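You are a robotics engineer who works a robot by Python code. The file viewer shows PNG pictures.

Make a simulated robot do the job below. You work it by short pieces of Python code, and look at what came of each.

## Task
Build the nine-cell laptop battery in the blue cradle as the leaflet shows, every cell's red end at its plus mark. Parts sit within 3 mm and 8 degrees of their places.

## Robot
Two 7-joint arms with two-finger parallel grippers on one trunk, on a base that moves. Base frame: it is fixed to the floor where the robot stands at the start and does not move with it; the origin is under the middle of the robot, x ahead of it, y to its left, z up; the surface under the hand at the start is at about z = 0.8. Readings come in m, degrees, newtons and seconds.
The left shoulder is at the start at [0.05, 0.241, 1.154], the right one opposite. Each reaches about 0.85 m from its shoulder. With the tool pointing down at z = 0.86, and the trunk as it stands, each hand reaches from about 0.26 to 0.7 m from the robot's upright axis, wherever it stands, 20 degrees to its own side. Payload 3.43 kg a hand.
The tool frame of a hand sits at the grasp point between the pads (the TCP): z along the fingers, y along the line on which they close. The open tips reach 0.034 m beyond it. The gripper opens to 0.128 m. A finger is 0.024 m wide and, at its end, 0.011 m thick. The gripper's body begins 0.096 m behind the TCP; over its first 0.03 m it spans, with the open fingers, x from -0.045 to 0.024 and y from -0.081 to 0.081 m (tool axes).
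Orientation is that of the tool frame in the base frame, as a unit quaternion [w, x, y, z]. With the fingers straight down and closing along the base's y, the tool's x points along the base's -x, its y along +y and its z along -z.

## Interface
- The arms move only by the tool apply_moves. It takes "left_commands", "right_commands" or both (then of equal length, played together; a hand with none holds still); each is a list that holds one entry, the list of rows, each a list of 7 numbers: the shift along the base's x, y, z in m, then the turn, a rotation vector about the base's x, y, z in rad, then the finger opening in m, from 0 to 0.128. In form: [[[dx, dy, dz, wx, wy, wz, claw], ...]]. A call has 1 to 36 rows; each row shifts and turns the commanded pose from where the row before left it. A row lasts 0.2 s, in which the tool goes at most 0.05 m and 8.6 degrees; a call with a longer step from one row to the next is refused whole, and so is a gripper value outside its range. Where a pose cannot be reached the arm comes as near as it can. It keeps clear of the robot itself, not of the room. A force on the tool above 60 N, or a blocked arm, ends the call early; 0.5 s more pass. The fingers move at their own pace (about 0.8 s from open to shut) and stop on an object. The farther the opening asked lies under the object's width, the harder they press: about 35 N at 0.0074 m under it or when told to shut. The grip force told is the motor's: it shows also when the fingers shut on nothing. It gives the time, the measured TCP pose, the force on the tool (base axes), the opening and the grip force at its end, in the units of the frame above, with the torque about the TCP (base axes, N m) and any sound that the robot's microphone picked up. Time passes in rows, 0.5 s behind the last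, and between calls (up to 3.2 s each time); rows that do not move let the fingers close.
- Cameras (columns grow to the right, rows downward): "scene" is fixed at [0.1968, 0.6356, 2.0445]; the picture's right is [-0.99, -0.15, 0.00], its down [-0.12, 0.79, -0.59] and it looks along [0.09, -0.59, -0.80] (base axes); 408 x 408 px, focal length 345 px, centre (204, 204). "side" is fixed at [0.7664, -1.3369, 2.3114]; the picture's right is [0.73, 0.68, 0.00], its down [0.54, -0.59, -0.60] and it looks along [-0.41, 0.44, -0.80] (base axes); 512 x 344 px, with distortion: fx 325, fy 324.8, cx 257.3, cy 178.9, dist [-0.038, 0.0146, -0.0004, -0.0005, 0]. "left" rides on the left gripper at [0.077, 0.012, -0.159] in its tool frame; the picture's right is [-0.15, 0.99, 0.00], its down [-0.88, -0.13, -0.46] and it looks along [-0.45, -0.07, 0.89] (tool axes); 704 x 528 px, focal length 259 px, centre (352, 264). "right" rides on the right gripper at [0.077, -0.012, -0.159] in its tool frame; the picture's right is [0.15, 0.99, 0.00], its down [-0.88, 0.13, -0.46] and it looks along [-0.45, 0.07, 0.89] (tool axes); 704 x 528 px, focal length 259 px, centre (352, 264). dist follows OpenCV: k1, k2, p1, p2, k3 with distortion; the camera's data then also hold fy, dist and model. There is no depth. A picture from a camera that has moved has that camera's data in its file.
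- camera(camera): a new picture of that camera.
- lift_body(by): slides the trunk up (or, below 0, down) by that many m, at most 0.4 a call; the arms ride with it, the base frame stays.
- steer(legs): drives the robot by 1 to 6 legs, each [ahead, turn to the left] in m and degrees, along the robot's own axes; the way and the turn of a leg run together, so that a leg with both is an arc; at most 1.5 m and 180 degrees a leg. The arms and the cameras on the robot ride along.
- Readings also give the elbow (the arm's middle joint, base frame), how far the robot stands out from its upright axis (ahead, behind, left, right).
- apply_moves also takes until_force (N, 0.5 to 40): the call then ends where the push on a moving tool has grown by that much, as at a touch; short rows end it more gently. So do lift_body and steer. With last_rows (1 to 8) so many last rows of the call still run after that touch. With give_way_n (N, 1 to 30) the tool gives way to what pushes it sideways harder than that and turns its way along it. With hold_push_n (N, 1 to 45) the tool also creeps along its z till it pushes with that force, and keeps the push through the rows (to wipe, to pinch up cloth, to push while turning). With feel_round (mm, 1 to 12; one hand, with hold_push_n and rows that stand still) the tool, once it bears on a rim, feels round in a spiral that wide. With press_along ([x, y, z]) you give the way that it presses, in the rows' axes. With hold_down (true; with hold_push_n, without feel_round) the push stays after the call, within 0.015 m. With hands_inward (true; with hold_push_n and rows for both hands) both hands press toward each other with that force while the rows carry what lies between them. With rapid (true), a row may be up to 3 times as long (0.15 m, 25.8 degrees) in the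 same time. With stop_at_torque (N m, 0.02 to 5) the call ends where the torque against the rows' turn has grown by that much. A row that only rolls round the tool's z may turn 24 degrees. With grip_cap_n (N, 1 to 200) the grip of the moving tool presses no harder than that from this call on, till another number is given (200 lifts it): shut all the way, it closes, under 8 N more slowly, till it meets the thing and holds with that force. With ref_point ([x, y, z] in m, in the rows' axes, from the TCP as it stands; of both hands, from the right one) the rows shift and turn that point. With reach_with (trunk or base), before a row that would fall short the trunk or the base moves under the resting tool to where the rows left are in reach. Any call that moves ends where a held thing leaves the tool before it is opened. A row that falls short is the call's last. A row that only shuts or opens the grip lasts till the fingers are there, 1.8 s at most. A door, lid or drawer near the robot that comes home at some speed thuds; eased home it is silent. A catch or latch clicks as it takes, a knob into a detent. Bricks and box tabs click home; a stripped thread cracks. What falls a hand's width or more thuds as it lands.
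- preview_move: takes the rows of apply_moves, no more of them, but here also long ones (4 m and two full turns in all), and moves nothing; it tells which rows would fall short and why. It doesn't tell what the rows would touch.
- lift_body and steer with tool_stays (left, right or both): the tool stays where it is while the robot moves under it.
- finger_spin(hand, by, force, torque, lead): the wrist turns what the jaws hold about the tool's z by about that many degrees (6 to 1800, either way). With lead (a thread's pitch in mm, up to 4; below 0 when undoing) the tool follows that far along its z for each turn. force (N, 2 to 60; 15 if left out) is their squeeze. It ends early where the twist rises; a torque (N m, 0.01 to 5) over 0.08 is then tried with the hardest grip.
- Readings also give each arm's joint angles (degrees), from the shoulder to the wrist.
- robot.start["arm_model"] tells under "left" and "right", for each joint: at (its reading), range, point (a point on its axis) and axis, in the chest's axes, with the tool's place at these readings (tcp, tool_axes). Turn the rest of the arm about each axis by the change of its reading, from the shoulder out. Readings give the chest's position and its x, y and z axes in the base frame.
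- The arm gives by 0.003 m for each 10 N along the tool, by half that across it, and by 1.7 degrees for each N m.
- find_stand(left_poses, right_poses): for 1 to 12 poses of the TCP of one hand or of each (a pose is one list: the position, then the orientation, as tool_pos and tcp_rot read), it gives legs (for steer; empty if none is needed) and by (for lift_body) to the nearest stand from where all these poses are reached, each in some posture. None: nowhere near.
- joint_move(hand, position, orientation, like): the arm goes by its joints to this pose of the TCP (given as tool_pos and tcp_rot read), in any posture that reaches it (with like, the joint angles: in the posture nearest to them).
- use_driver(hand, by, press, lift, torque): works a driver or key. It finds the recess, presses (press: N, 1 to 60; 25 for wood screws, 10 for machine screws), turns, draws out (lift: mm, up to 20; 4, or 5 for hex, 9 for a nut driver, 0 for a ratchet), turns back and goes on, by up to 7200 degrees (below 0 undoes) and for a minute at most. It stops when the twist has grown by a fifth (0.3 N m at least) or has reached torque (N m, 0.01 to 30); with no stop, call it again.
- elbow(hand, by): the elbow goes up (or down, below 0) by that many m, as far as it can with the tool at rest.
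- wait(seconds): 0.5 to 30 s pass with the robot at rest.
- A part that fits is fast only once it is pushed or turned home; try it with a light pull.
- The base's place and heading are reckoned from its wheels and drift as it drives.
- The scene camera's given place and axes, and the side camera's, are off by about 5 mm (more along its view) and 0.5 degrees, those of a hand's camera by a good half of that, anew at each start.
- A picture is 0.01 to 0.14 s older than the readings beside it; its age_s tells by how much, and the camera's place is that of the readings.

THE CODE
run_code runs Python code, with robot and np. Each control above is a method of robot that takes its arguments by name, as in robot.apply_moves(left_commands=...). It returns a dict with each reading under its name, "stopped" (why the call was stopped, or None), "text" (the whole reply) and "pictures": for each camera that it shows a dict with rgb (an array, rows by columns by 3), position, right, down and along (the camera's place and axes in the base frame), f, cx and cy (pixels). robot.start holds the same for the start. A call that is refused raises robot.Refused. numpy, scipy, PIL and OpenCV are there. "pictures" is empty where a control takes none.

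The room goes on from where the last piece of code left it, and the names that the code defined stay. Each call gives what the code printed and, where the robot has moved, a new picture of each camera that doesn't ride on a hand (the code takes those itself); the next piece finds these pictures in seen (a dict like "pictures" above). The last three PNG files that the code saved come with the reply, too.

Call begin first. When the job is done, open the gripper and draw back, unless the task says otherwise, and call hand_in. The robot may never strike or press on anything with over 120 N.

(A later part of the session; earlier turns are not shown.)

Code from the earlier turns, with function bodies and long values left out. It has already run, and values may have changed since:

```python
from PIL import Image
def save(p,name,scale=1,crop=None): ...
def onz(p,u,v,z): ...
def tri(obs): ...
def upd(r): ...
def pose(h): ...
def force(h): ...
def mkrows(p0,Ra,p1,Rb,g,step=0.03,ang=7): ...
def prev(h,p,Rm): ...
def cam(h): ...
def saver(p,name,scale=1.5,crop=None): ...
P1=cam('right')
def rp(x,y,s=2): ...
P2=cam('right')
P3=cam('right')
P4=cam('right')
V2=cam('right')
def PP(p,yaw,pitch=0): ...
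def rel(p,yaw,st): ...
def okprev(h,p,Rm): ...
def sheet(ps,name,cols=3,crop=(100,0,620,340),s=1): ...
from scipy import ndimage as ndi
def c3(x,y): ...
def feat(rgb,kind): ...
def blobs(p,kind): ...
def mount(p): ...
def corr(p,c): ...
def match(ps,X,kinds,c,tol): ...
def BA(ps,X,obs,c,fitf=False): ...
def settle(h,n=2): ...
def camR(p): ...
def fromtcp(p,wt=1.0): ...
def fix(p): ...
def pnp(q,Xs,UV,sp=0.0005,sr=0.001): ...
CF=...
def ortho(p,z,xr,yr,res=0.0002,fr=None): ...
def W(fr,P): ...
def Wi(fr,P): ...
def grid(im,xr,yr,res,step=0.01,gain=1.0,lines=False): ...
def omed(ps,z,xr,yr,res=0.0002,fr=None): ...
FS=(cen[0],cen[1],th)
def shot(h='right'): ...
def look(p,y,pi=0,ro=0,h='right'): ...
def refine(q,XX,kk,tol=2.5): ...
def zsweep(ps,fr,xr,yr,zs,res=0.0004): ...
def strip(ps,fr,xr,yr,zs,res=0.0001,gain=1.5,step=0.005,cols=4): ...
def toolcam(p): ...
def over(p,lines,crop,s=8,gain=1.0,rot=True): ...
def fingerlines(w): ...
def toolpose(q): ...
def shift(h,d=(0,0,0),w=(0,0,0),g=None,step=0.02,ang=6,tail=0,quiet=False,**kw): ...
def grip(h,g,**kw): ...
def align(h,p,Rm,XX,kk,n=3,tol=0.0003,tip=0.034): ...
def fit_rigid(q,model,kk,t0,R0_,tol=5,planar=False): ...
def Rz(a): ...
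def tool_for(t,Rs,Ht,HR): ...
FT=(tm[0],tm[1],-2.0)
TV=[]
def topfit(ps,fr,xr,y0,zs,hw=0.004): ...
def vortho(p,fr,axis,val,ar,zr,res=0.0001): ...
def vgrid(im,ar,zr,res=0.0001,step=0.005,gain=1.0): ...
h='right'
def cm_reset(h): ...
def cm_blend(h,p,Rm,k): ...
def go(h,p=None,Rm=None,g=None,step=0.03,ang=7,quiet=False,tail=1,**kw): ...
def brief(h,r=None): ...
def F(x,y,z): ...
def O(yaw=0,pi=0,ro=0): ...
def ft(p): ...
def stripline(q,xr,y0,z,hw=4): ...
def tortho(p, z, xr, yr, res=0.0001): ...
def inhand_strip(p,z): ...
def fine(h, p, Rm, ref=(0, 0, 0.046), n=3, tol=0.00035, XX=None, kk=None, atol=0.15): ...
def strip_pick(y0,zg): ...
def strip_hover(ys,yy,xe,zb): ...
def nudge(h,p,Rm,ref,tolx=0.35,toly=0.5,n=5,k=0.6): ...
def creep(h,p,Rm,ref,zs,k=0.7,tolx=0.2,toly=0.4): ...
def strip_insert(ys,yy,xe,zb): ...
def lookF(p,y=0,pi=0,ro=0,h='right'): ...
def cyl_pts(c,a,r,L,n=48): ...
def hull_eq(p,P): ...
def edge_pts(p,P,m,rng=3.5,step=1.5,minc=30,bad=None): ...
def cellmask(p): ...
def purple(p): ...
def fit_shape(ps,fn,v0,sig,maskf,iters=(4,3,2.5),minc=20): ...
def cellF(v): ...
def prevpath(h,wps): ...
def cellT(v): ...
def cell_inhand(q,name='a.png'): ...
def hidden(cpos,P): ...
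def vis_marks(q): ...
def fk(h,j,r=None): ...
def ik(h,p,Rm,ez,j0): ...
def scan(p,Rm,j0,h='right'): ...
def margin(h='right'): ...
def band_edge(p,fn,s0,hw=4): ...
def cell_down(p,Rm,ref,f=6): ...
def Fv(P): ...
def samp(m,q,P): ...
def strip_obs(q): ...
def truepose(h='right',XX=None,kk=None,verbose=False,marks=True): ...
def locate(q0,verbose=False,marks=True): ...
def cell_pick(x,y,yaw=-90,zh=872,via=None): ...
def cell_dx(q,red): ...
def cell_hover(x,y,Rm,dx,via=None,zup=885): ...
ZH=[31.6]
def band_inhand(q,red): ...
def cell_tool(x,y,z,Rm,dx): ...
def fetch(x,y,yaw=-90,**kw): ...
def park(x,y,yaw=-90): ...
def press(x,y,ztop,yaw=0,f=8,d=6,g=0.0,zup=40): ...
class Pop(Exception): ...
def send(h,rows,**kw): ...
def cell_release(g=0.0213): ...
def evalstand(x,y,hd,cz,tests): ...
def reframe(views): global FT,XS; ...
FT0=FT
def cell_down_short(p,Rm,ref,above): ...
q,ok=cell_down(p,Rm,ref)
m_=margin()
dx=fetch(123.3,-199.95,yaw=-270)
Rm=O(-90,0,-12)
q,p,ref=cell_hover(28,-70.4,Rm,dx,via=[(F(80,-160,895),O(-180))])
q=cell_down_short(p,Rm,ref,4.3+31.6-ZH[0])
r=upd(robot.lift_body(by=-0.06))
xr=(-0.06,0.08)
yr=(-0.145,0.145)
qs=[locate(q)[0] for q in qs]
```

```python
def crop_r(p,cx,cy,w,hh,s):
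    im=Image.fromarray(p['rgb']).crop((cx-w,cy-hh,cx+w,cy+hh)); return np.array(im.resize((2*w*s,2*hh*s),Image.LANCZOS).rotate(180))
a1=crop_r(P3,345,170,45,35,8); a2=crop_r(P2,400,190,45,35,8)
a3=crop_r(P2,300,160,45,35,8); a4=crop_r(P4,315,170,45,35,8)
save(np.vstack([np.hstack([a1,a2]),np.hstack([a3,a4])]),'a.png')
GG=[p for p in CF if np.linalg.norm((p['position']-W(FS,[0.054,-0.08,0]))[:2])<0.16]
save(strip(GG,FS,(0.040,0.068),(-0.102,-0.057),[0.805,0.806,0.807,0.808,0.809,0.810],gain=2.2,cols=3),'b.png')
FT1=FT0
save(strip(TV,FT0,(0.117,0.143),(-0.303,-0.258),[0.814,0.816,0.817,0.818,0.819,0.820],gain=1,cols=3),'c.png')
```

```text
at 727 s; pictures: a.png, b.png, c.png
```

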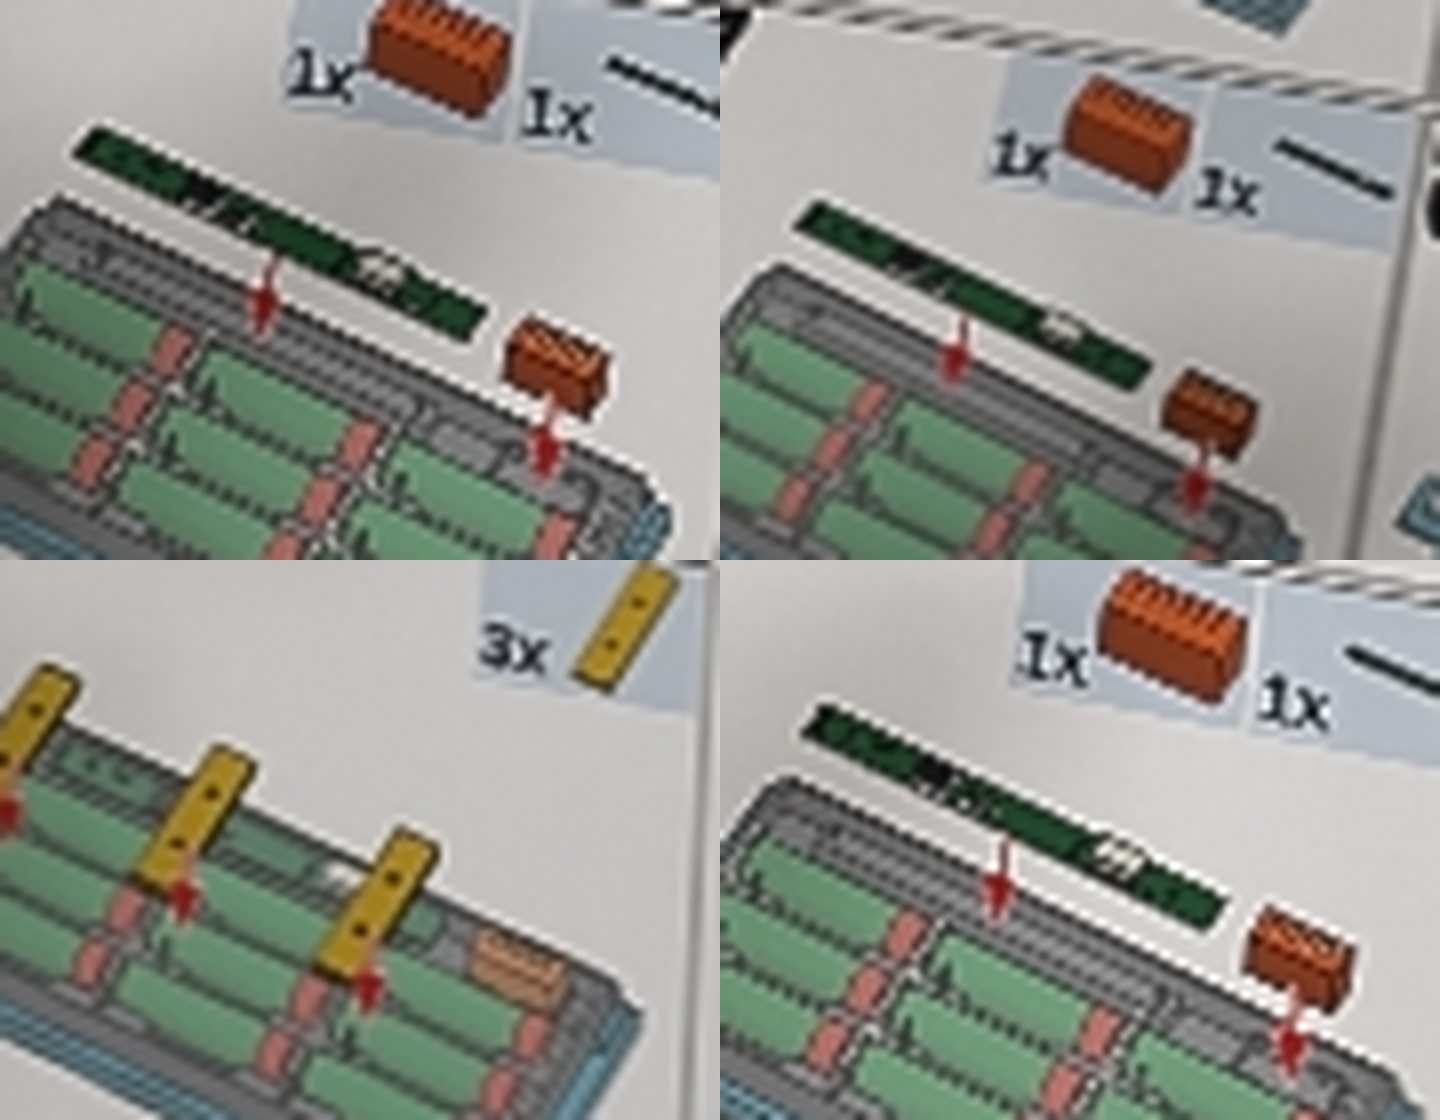

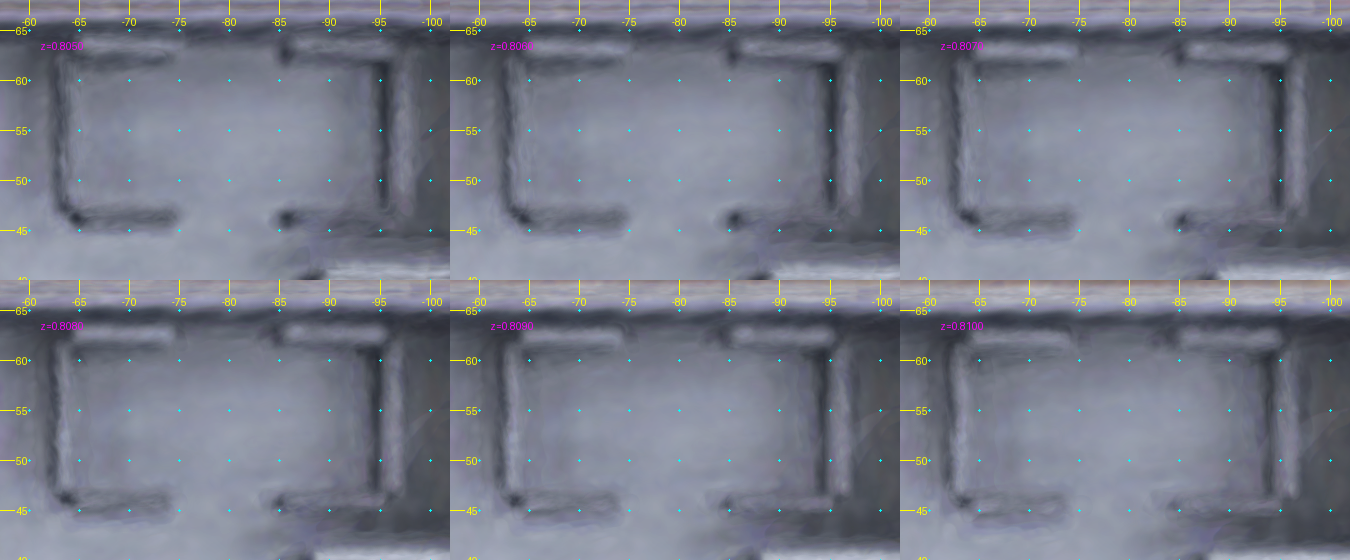

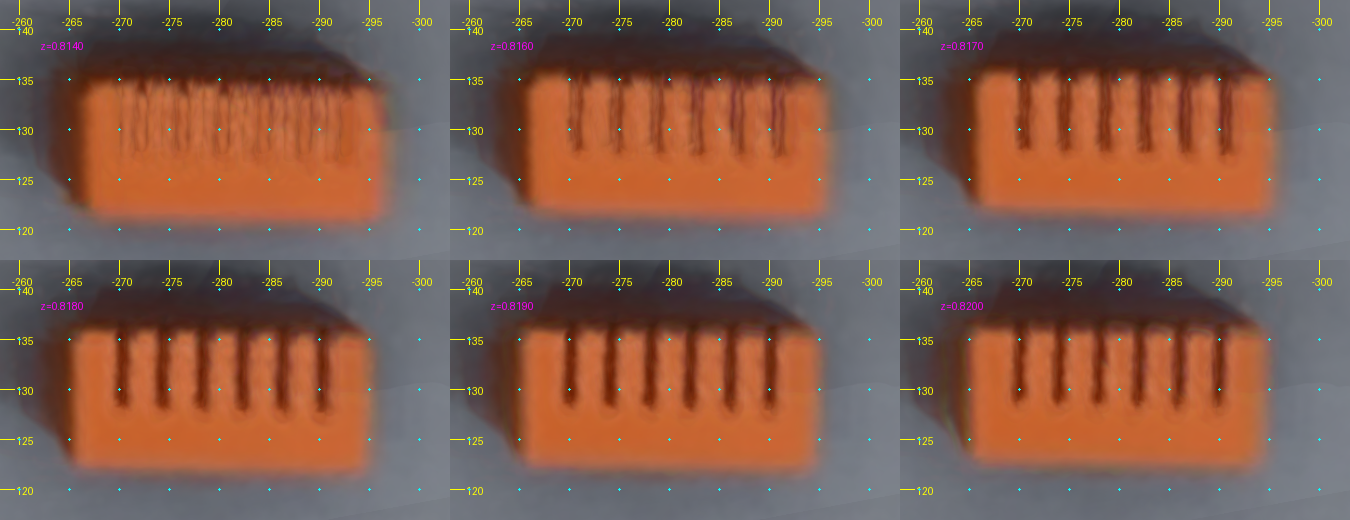

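```python
zs=np.arange(0.806,0.826,0.0005)
print('white',zsweep(TV,FT0,(0.251,0.267),(-0.296,-0.276),zs)[0],'chip',zsweep(TV,FT0,(0.252,0.267),(-0.226,-0.208),zs)[0],'hole',zsweep(TV,FT0,(0.255,0.263),(-0.309,-0.301),zs)[0],zsweep(TV,FT0,(0.255,0.263),(-0.189,-0.181),zs)[0])
save(strip(TV,FT0,(0.246,0.272),(-0.323,-0.268),[0.811,0.812,0.813,0.816,0.817,0.818,0.819,0.820,0.821],gain=1,cols=3),'a.png')
ar=(-0.325,-0.265);zr=(0.798,0.825)
save(np.vstack([vgrid(vortho(p,FT0,'x',v,ar,zr,0.00005),ar,zr,0.00005) for p,v in [(TV[1],0.2512),(V2,0.2512)][:1]]+[vgrid(vortho(p,FT0,'x',v,ar,zr,0.00005),ar,zr,0.00005) for p,v in [(TV[7],0.2672)]]),'b.png')
save(np.hstack([strip(CF[:10],FS,(0.047,0.063),(y-0.008,y+0.008),[0.811,0.814,0.817,0.818],res=0.00005,step=0.002,gain=2.2,cols=2) for y in (0.085,-0.035)]),'c.png')
```

```text
white 0.8174999999999988 chip 0.8134999999999992 hole 0.8134999999999992 0.8129999999999993
at 727 s; pictures: a.png, b.png, c.png
```

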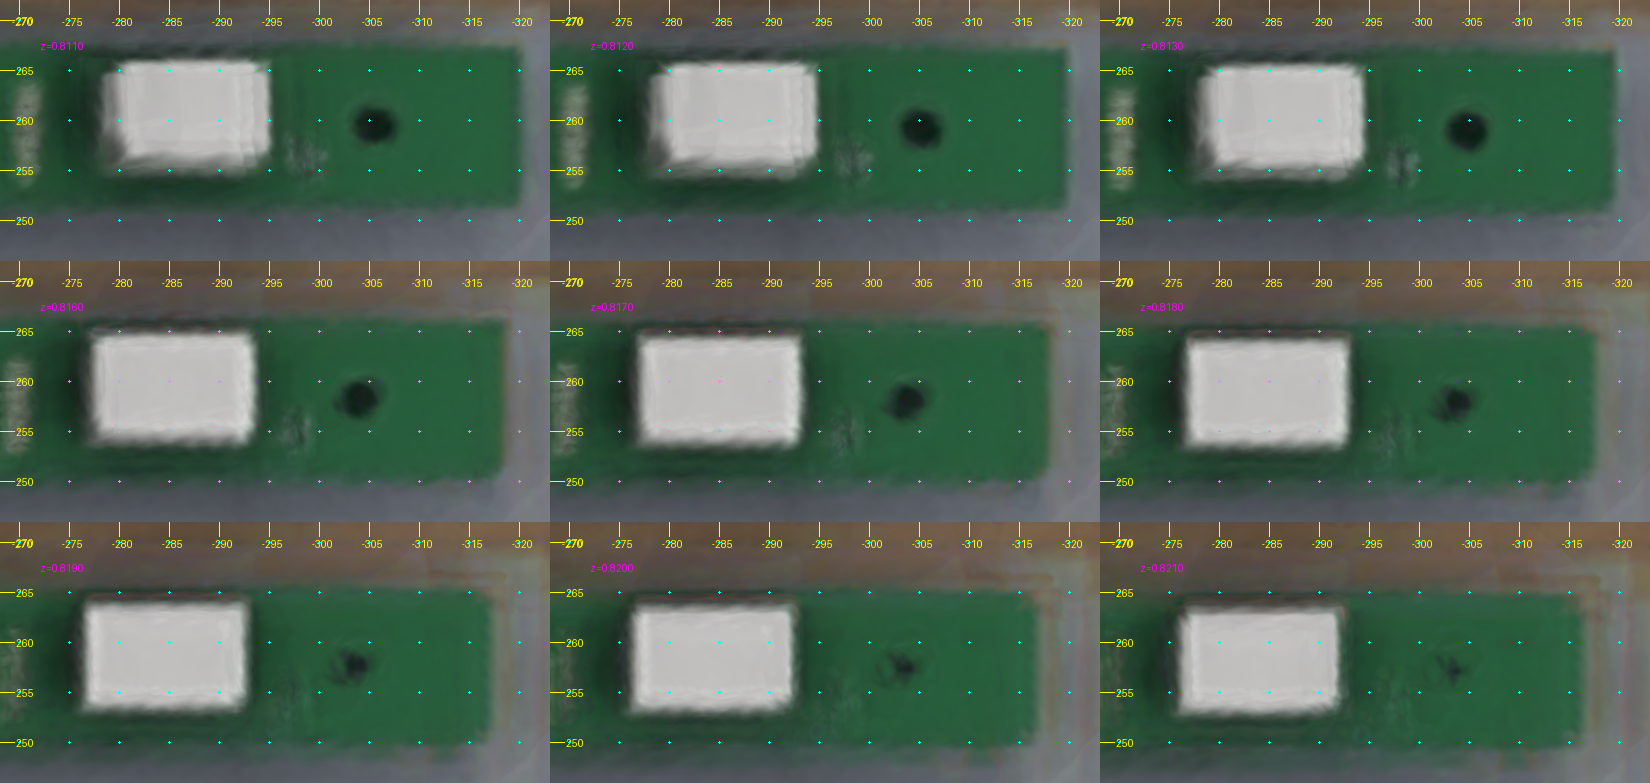

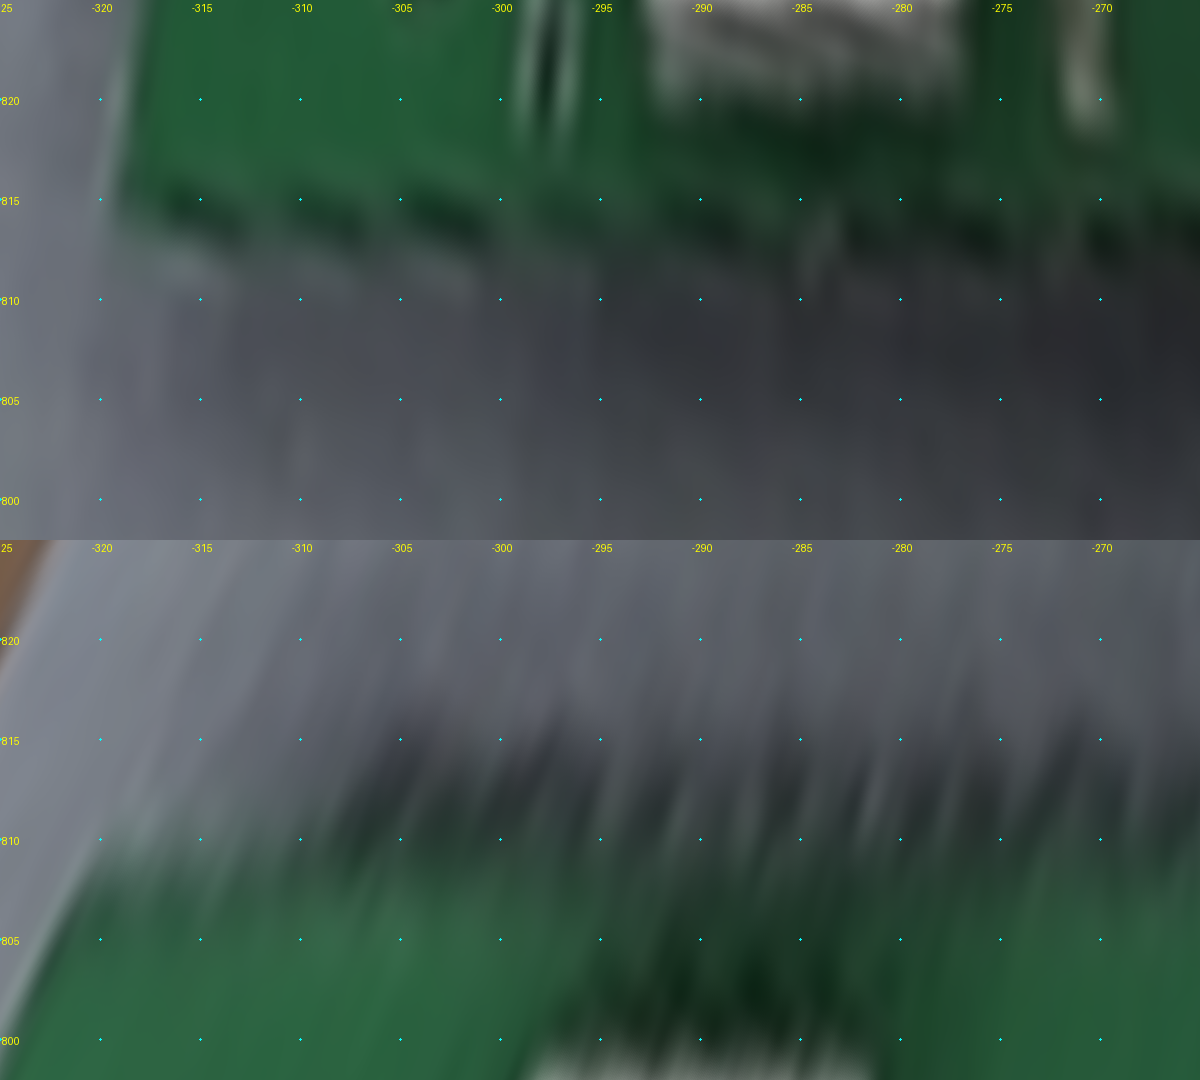

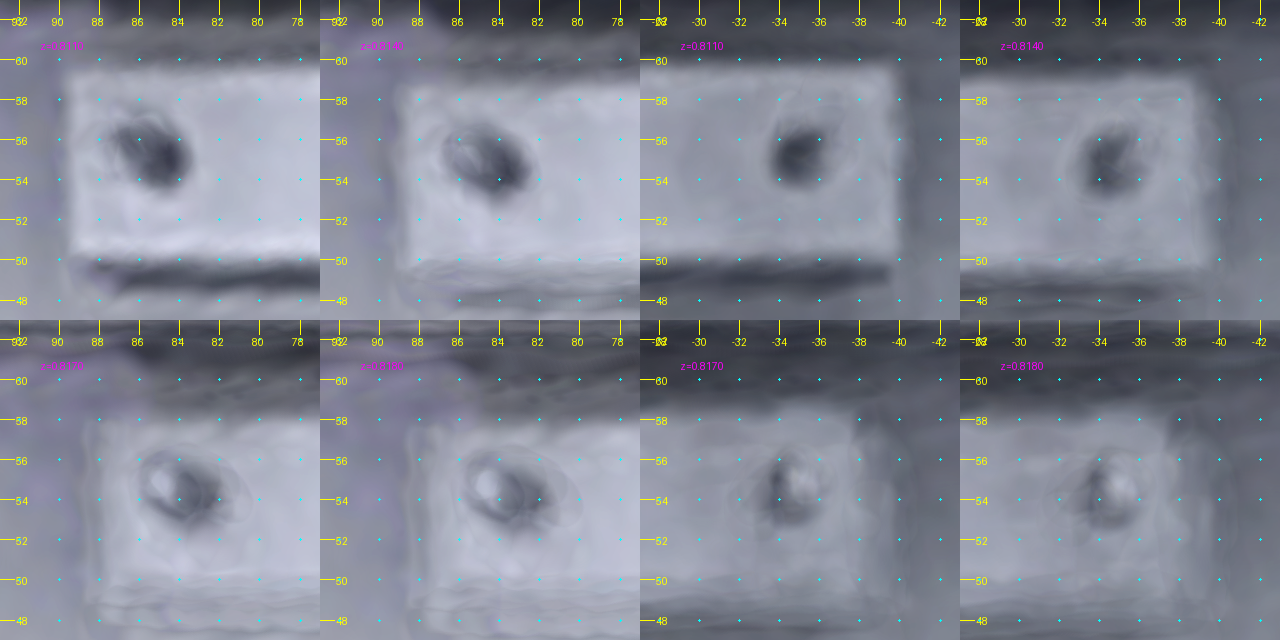

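```python
f1,f2,f3=fix(P1),fix(P2),fix(P3)
Xc,e=tri([(f1,*rp(928,422)),(f2,242.5,301.25)]); print(Xc,e,ft(Xc))
print(ft(onz(f1,*rp(862,808),0.801)))
# a point at mid height: the corner of panels 3/4/7/8
Xm,e=tri([(f1,530-822/4,350-402/4),(f2,520-655/4,340-515/4),(f3,480-940/5,320-590/5)]); print(ft(Xm),e)
go(h,F(200,-270,900),O(-90),g=0.019,quiet=True)
print(okprev(h,F(258.9,-284.8,847),O(-90)))
```

```text
[ 0.9319 -0.2195  1.0663] [array([-0.5, -0.1]), array([0.7, 0.1])] [ 445.02 -327.72 1066.29]
[ 292.77 -328.94  801.  ]
[ 378.8  -217.29  963.53] [array([ 0. , -0.2]), array([-0.3, -0.3]), array([0.3, 0.7])]
True
at 730 s; pictures: scene, side
```

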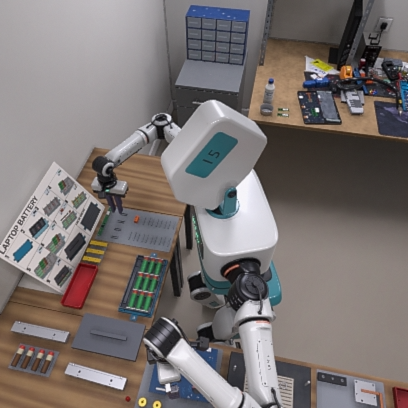

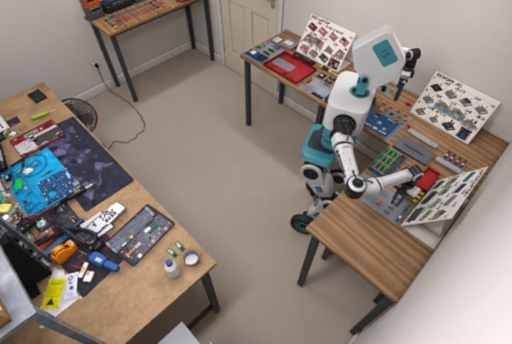

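```python
go(h,F(258.9,-284.8,880),O(-90),quiet=True,step=0.015)
go(h,F(258.9,-284.8,858),O(-90),step=0.006,tail=2,until_force=6); margin()
def holefit(im,res,c0,r=3.2,dark=True):
    # im: ortho patch (float gray) centred on c0 ; returns centre offset (dx,dy) in mm
    n=im.shape[0]; yy,xx=np.mgrid[:n,:n]; cx=cy=(n-1)/2
    for _ in range(4):
        rr=np.hypot(yy-cy,xx-cx)*res
        bg=np.median(im[(rr>r)&(rr<r+0.8)]); lo=np.percentile(im[rr<r],5)
        w=np.clip((bg-im)/(bg-lo+1e-6),0,1); w=np.clip((w-0.3)/0.4,0,1)*(rr<r)
        cy,cx=ndi.center_of_mass(w)
    return np.array([c0[0]-(cy-(n-1)/2)*res,c0[1]-(cx-(n-1)/2)*res]),2*np.sqrt(w.sum()/np.pi)*res
def holeF(q,x,y,z,ch=1,r=3.0):
    im=ortho(q,z/1000,((x-6)/1000,(x+6)/1000),((y-6)/1000,(y+6)/1000),0.0001,FT)[:120,:120,ch].astype(float); return holefit(im,0.1,(x,y),r)
def holeT(q,xt,yt,z,ch=1,r=3.0):
    im=tortho(q,z/1000,((-xt-6)/1000,(-xt+6)/1000),((yt-6)/1000,(yt+6)/1000))[:120,:120,ch].astype(float); c_,d=holefit(im,0.1,(-xt,yt),r); return np.array([-c_[0],c_[1]]),d
q=shot(h); print(ft(toolpose(q)[0]),holeF(q,258.9,-184.8,813.1),holeF(q,258.9,-304.7,813.1))
xr=(0.235,0.285);yr=(-0.33,-0.16)
save(grid(ortho(q,0.8131,xr,yr,0.00012,FT),xr,yr,0.00012,0.005),'a.png')
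```

```text
r t 732.8 FT [ 258.6 -285.6  856.9] ypr [-91.9   0.2  -0.2] F [0.9, -0.1, 0.2] M [-0.02, 0.02, -0.03] w 0.0192 gf 0.1 
 joints [ 72.2  61.3 -77.8  92.9 -98.4  86.9 -36.6] margin 28 at j6 elbow [0.5465, -0.3947, 1.1101]
[ 258.98 -285.57  856.43] (array([ 259.4113, -184.1898]), np.float64(4.104366411153906)) (array([ 259.3929, -304.1766]), np.float64(4.205794524386403))
at 733 s; pictures: scene, side, a.png
```

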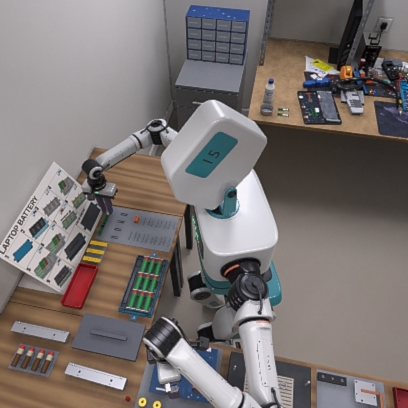

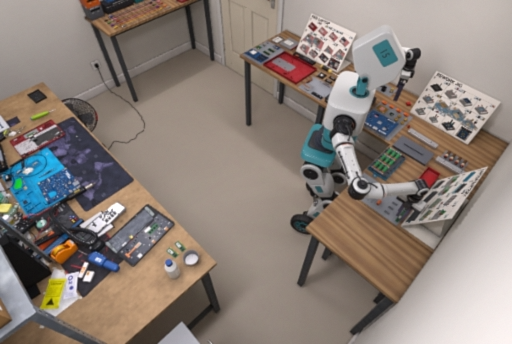

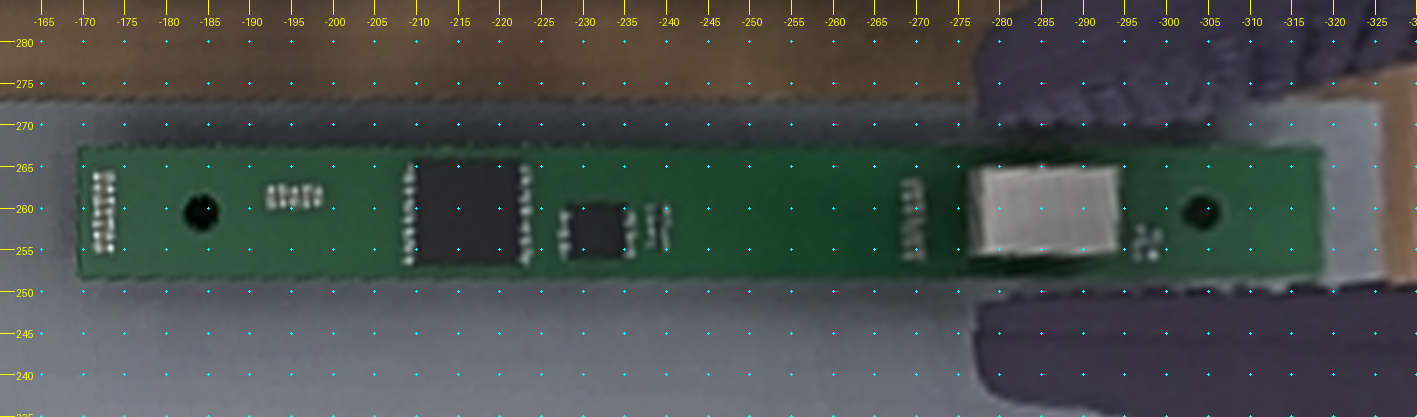

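```python
shift(h,Rz(FT[2])@np.array([0.0002,0.002,-0.003]),g=0.015,tail=3)
r=shift(h,[0,0,-0.010],step=0.001,until_force=2.2)
q=shot(h); print(ft(toolpose(q)[0]),holeF(q,259.3,-184.4,813.1),holeF(q,259.3,-304.4,813.1))
```

```text
r t 733.7 FT [ 259.8 -282.   853.4] ypr [-92.1  -0.4  -0.1] F [0.5, 0.1, -0.7] M [-0.01, 0.0, 0.0] w 0.0151 gf 0.1 
r t 736.3 FT [ 259.7 -282.6  845.9] ypr [-92.1  -0.4  -0.1] F [0.3, 0.7, -0.3] M [0.01, -0.01, -0.01] w 0.0151 gf 0.0 STOP stopped in row 10 (right hand): the force on the tool changed by as much as was asked; the
[ 259.77 -282.58  846.01] (array([ 260.2217, -183.4461]), np.float64(4.0729402231584935)) (array([ 259.9343, -303.2447]), np.float64(4.072648947836504))
at 736 s; pictures: scene, side
```

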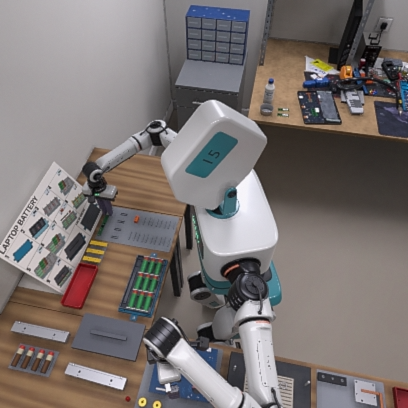

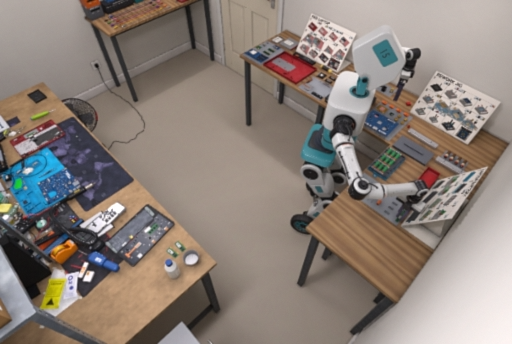

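```python
shift(h,[0,0,0.0008],tail=1,blend=0)
grip(h,0.0,grip_cap_n=25)
q=shot(h); print(ft(toolpose(q)[0]))
saver(q,'a.png',5,(270,60,430,290))
```

```text
r t 736.9 FT [ 259.3 -282.8  847.4] ypr [-92.1  -0.4  -0.1] F [0.8, -0.1, 0.8] M [0.0, 0.01, 0.0] w 0.0151 gf 0.1 
r t 738.5 FT [ 259.3 -282.8  847.6] ypr [-92.1  -0.4  -0.1] F [0.7, 0.4, 1.9] M [-0.04, 0.0, -0.01] w 0.009 gf 18.5 
[ 259.47 -283.02  848.  ]
at 739 s; pictures: scene, side, a.png
```

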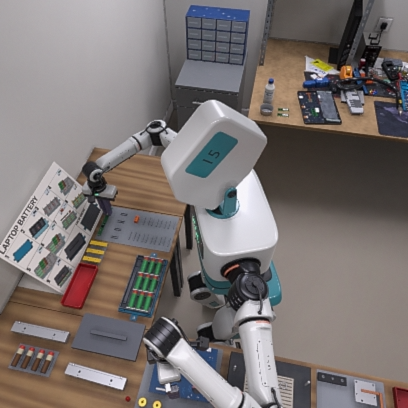

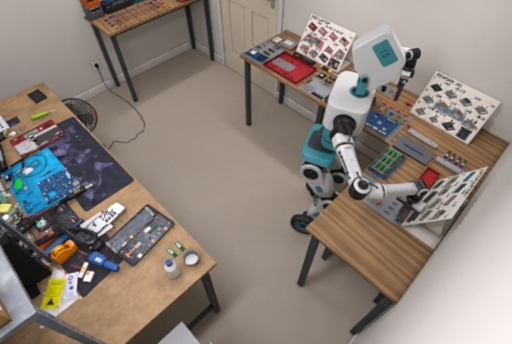

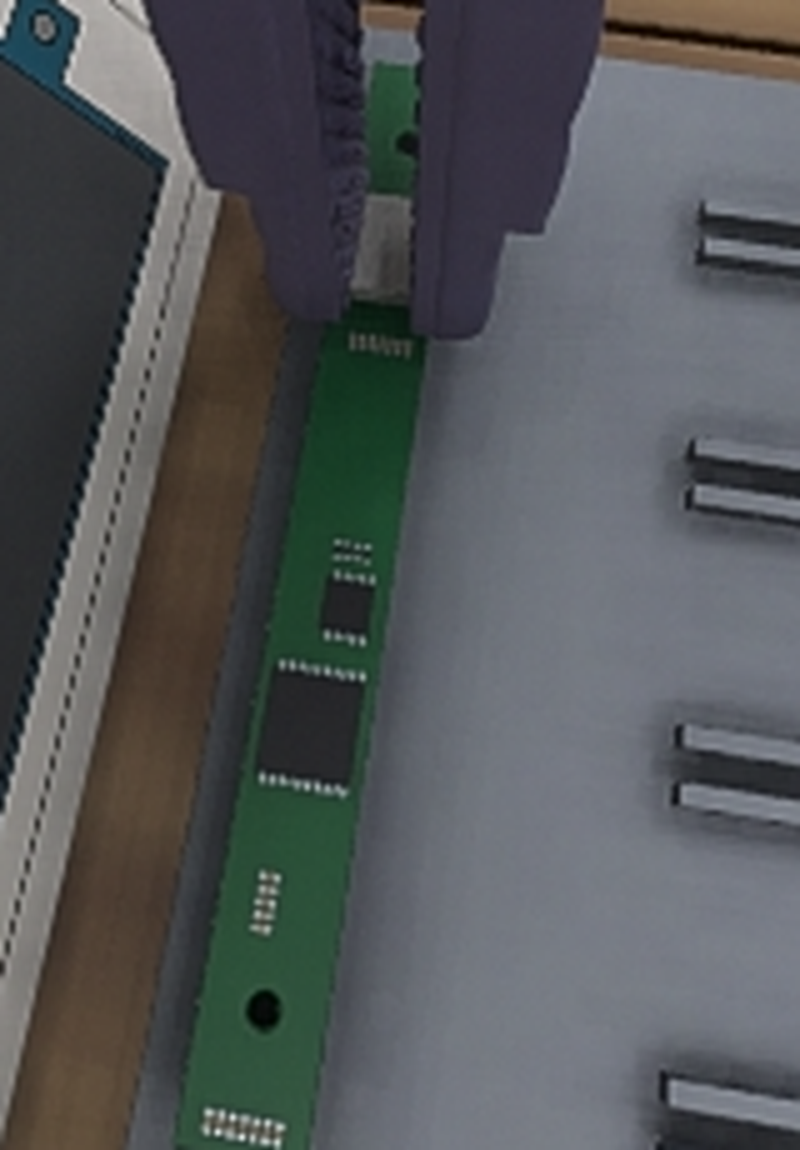

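```python
qa=q; print(holeT(qa,99,0.2,34.3),holeT(qa,-21,0.2,34.3))
shift(h,[0,0,0.004],step=0.001,tail=3)
qb=shot(h); print(holeT(qb,99,0.2,34.3),holeT(qb,-21,0.2,34.3))
xr=(-0.12,0.045);yr=(-0.015,0.015)
save(np.hstack([grid(tortho(qq,0.0343,xr,yr,0.00015),xr,yr,0.00015,0.005,1.3) for qq in (qa,qb)]),'a.png')
```

```text
(array([99.2711,  0.5026]), np.float64(4.059029393163888)) (array([-20.5269,  -0.2718]), np.float64(4.19277791365777))
r t 740.0 FT [ 259.2 -283.2  850.5] ypr [-92.1  -0.4  -0.1] F [0.4, 0.4, -0.1] M [0.0, 0.01, 0.0] w 0.009 gf 19.2 
(array([99.2786,  0.4827]), np.float64(4.188267908980822)) (array([-20.1401,  -1.6131]), np.float64(2.270628078324428))
at 740 s; pictures: scene, side, a.png
```

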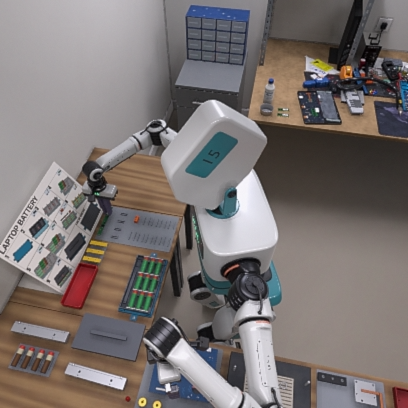

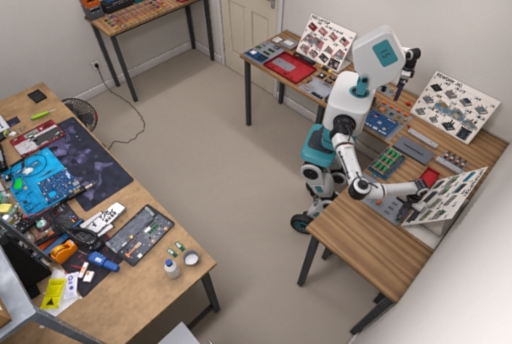

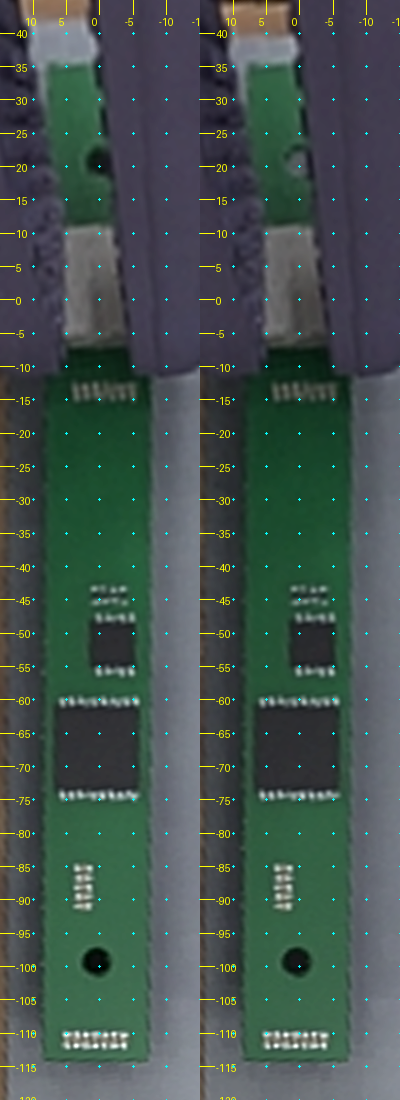

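```python
shift(h,[0,0,0.035],step=0.008,quiet=True)
HB=np.array([[99.3,0.5,34.3],[-20.65,0.1,34.3]])/1000; PB=np.array([[54.8,84.85],[54.8,-35.1]])
Rm=O(-89.8); pb=F(54.8,24.88,0)-Rm@HB.mean(0)*[1,1,0]
go(h,F(150,-150,890),Rm,quiet=True,step=0.02,tail=0)
go(h,pb+[0,0,0.885],Rm,quiet=True,step=0.02)
go(h,pb+[0,0,0.868],Rm,quiet=True,step=0.005,tail=2); margin()
def two_err(H,P):
    q,pt,Rt,m=truepose(); c_=np.array([ft(pt+Rt@x) for x in H]); e=P-c_[:,:2]
    d=c_[0,:2]-c_[1,:2]; dd=P[0]-P[1]; ang=np.degrees(np.arctan2(d[0]*dd[1]-d[1]*dd[0],d@dd))
    print('  z',np.round(c_[:,2],1),'err',np.round(e[0],2),np.round(e[1],2),'yaw %.2f'%ang,m,'F',force(h)); return q,e,ang,pt,Rt,c_
def two_align(H,P,dzs,tol=0.3,atol=0.15,k=0.7):
    for dz in list(dzs)+[None]:
        q,e,ang,pt,Rt,c_=two_err(H,P)
        if dz is None: return q,e
        em=e.mean(0)
        if dz==0 and np.abs(em).max()<tol and abs(ang)<atol*1.5: return q,e
        d=np.r_[np.where(np.abs(em)>tol*0.8,em*np.where(np.abs(em)>1.2,0.9,k),0),dz]; w=np.array([0,0,np.radians(ang)*0.8 if abs(ang)>atol else 0])
        shift(h,Rz(FT[2])@d/1000-np.cross(w,Rt@H.mean(0)),w,tail=2,quiet=True,blend=0,step=0.004)
q,e=two_align(HB,PB,[-2,-1.5,-1,0,0,0])
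print(holeT(q,99,0.2,34.3))
xr=(0.035,0.075);yr=(-0.06,0.11)
save(grid(ortho(q,0.8265,xr,yr,0.00012,FT),xr,yr,0.00012,0.005,1.5),'a.png')
```

```text
joints [  74.    20.7  -82.6  106.  -104.    95.4   15.9] margin 20 at j6 elbow [0.6043, -0.1915, 1.0791]
  z [833.2 833. ] err [0.29 0.77] [0.61 0.77] yaw 0.15 (0, 23) F [ 0.1 -0.3 -0.5]
  z [831.9 831.7] err [-0.41  0.6 ] [-0.15  0.6 ] yaw 0.12 (0, 23) F [-0.4  0.  -0.5]
  z [830.4 830.1] err [-0.22 -0.1 ] [ 0.02 -0.1 ] yaw 0.11 (0, 23) F [0.2 0.9 0. ]
  z [829.1 828.9] err [-0.15 -0.06] [ 0.1  -0.06] yaw 0.12 (0, 23) F [ 0.2  0.9 -0.4]
(array([99.3293,  0.4837]), np.float64(4.152788208473438))
at 749 s; pictures: scene, side, a.png
```

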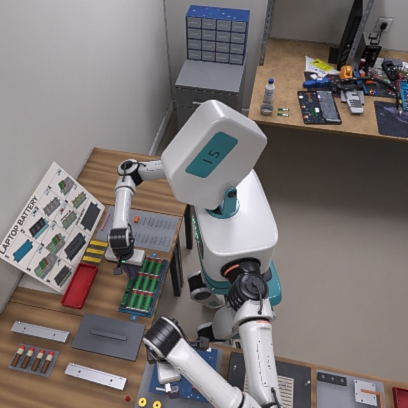

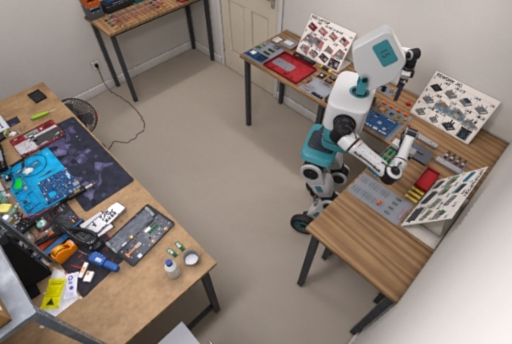

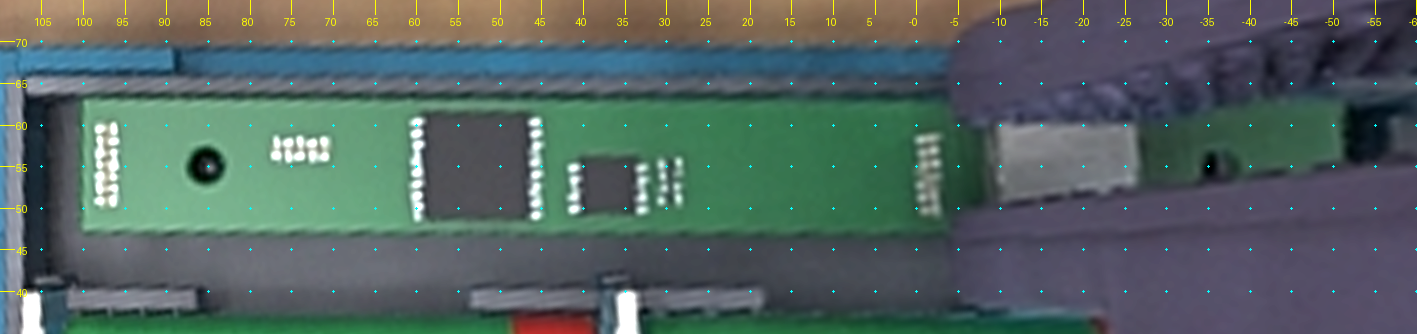

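```python
r=shift(h,[0,0,-0.003],step=0.001,until_force=2.5,tail=1); two_err(HB,PB)
if not r['stopped']: r=shift(h,[0,0,-0.0065],step=0.001,until_force=2.5)
q,e,ang,pt,Rt,c_=two_err(HB,PB); print(holeT(q,99,0.2,34.3))
xr=(-0.12,0.045);yr=(-0.015,0.015)
save(np.hstack([grid(tortho(qq,0.0343,xr,yr,0.00015),xr,yr,0.00015,0.005,1.3) for qq in (qb,q)]),'a.png')
```

```text
r t 750.2 FT [ 53.7 -14.2 860.4] ypr [-91.9   0.1  -0.1] F [0.2, 0.0, -0.6] M [0.01, -0.02, -0.03] w 0.009 gf 19.0 
  z [826.1 825.9] err [ 0.01 -0.12] [ 0.24 -0.12] yaw 0.11 (0, 19) F [ 0.2  0.  -0.6]
r t 752.3 FT [ 55.2 -14.7 855.7] ypr [-91.9   0.1  -0.1] F [-0.2, -0.4, 0.7] M [-0.03, -0.01, 0.04] w 0.009 gf 19.5 STOP stopped in row 7 (right hand): the force on the tool changed by as much as was asked; the 
  z [821.9 821.7] err [ 0.   -0.02] [ 0.24 -0.02] yaw 0.11 (0, 17) F [-0.2 -0.4  0.7]
(array([99.2247,  0.4578]), np.float64(4.249880181655712))
at 752 s; pictures: scene, side, a.png
```

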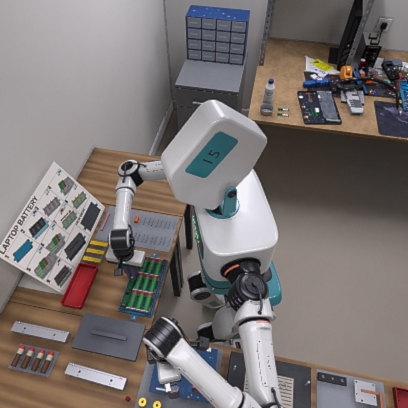

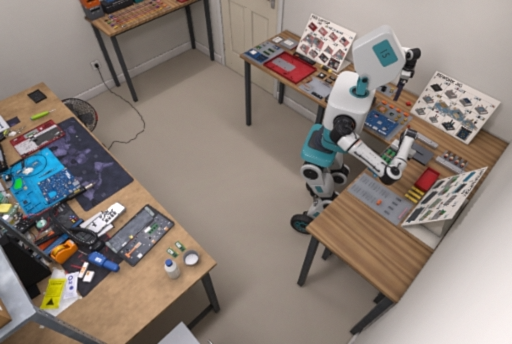

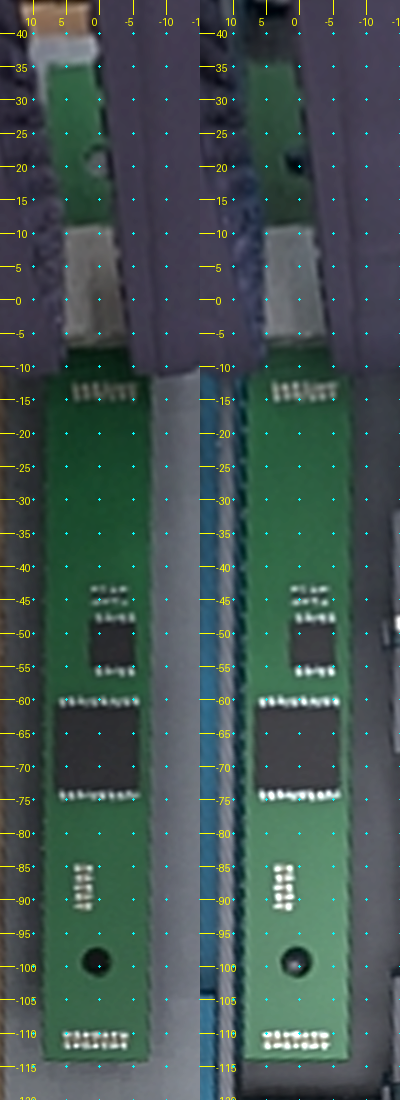

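```python
grip(h,0.0138); shift(h,[0,0,0.022],step=0.005,until_force=8)
r=press(51.8,15,820.5,yaw=-90,zup=24,f=7)
q=truepose()[0]
saver(q,'a.png',5,(220,60,520,300))
```

```text
r t 753.5 FT [ 55.4 -14.7 855.9] ypr [-91.5   0.2  -0. ] F [0.0, -0.2, 0.6] M [-0.02, 0.01, 0.0] w 0.014 gf 0.1 
r t 755.0 FT [ 55.9 -14.3 878.2] ypr [-91.5   0.3  -0. ] F [0.4, 0.0, 0.6] M [0.0, 0.01, -0.01] w 0.0141 gf 0.1 
r t 759.6 FT [ 51.8  14.5 854.3] ypr [-91.8   0.    0. ] F [0.5, -0.5, 0.8] M [0.0, 0.01, -0.01] w 0.0002 gf 0.1 STOP stopped in row 9 (right hand): the force on the tool changed by as much as was asked; the 
   >> heard: snap
  touch z of tips 820.2 [52.24 14.73] (0, 19)
at 761 s; pictures: scene, side, a.png
```

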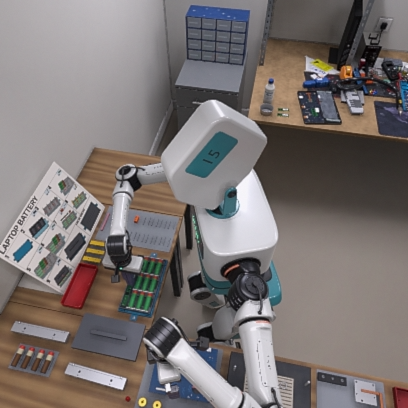

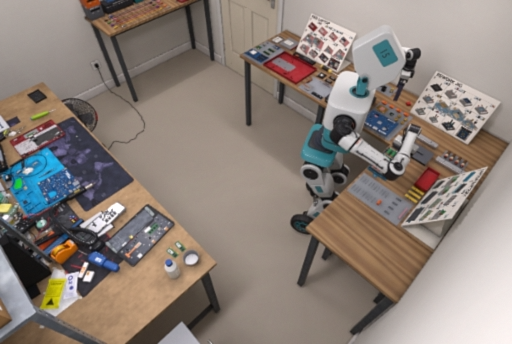

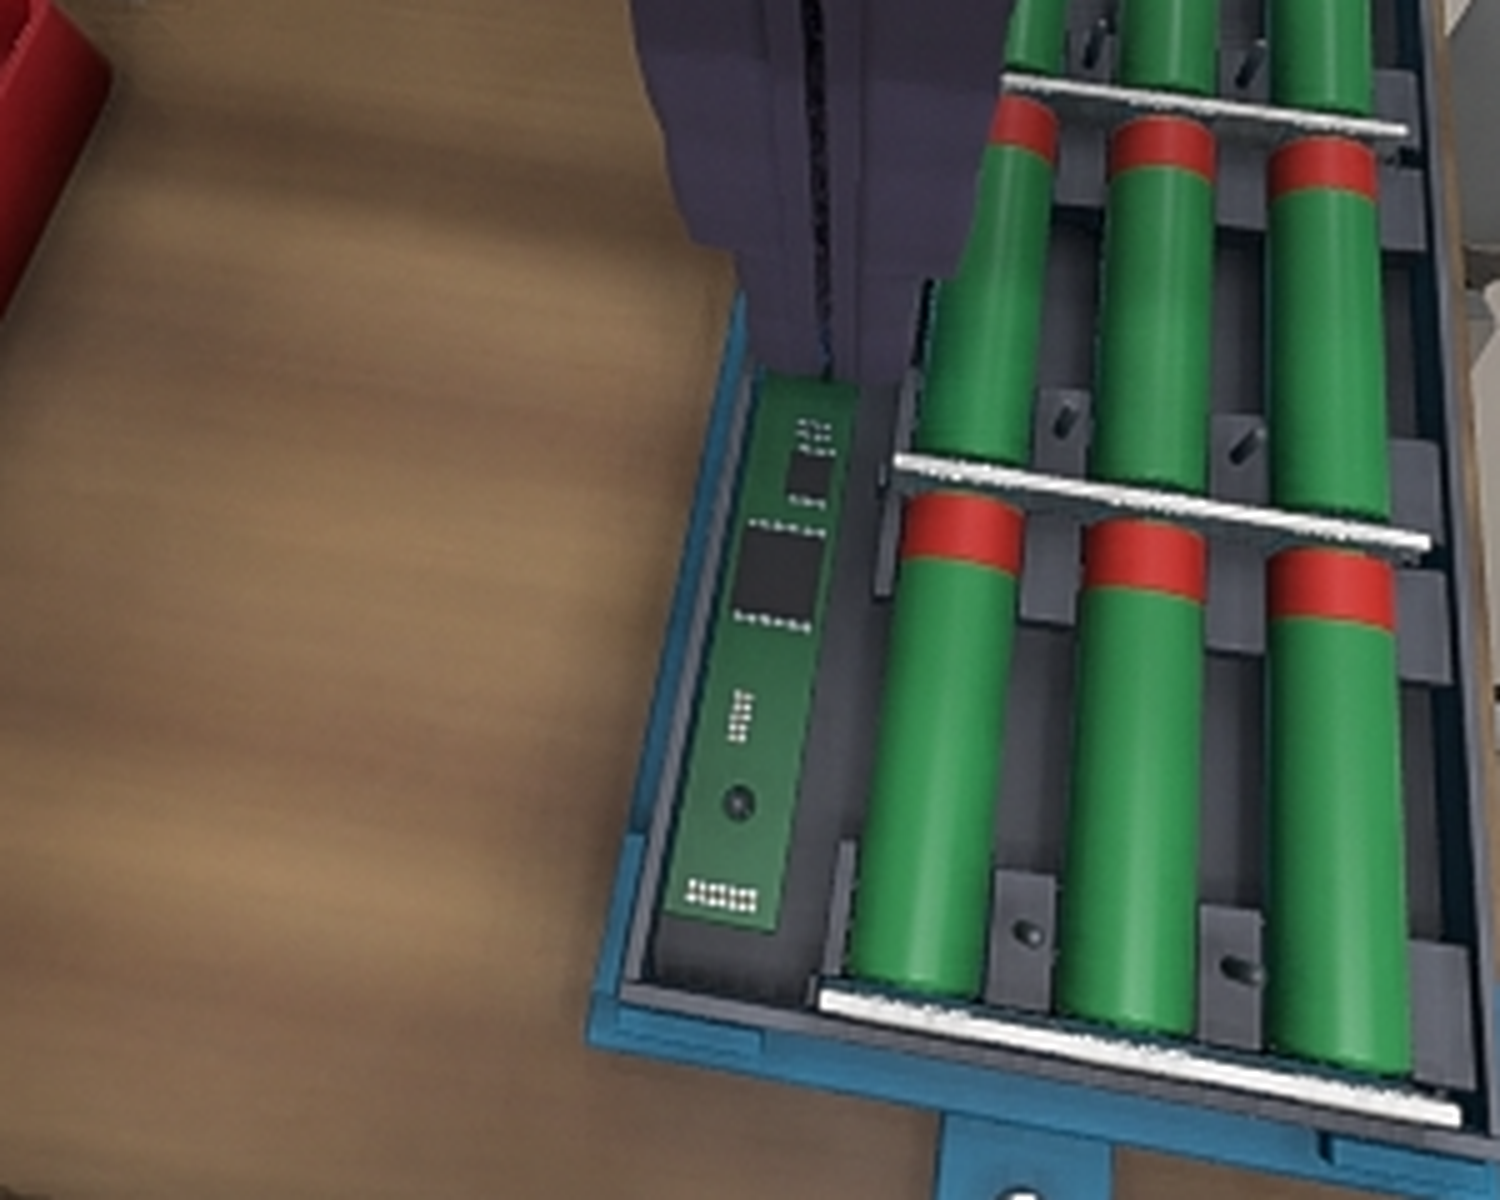

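```python
shift(h,[0,0,0.025],quiet=True)
go(h,F(129,-280.1,890),O(-1.2),g=0.040,quiet=True,step=0.025)
go(h,F(129,-280.1,858),O(-1.2),step=0.006,tail=2); margin()
q=shot(h); print(ft(toolpose(q)[0]))
xr=(0.11,0.15);yr=(-0.31,-0.25)
save(grid(ortho(q,0.8182,xr,yr,0.00006,FT),xr,yr,0.00006,0.005),'a.png')
```

```text
r t 766.1 FT [ 129.  -279.3  856.4] ypr [-3.4  0.2  0.3] F [-0.2, -0.3, 0.5] M [0.01, 0.0, -0.01] w 0.0405 gf 0.2 
 joints [  70.1   72.8  -81.2  123.7 -100.3   84.5 -105.3] margin 20 at j4 elbow [0.5066, -0.4392, 1.124]
[ 129.01 -279.25  857.02]
at 766 s; pictures: scene, side, a.png
```

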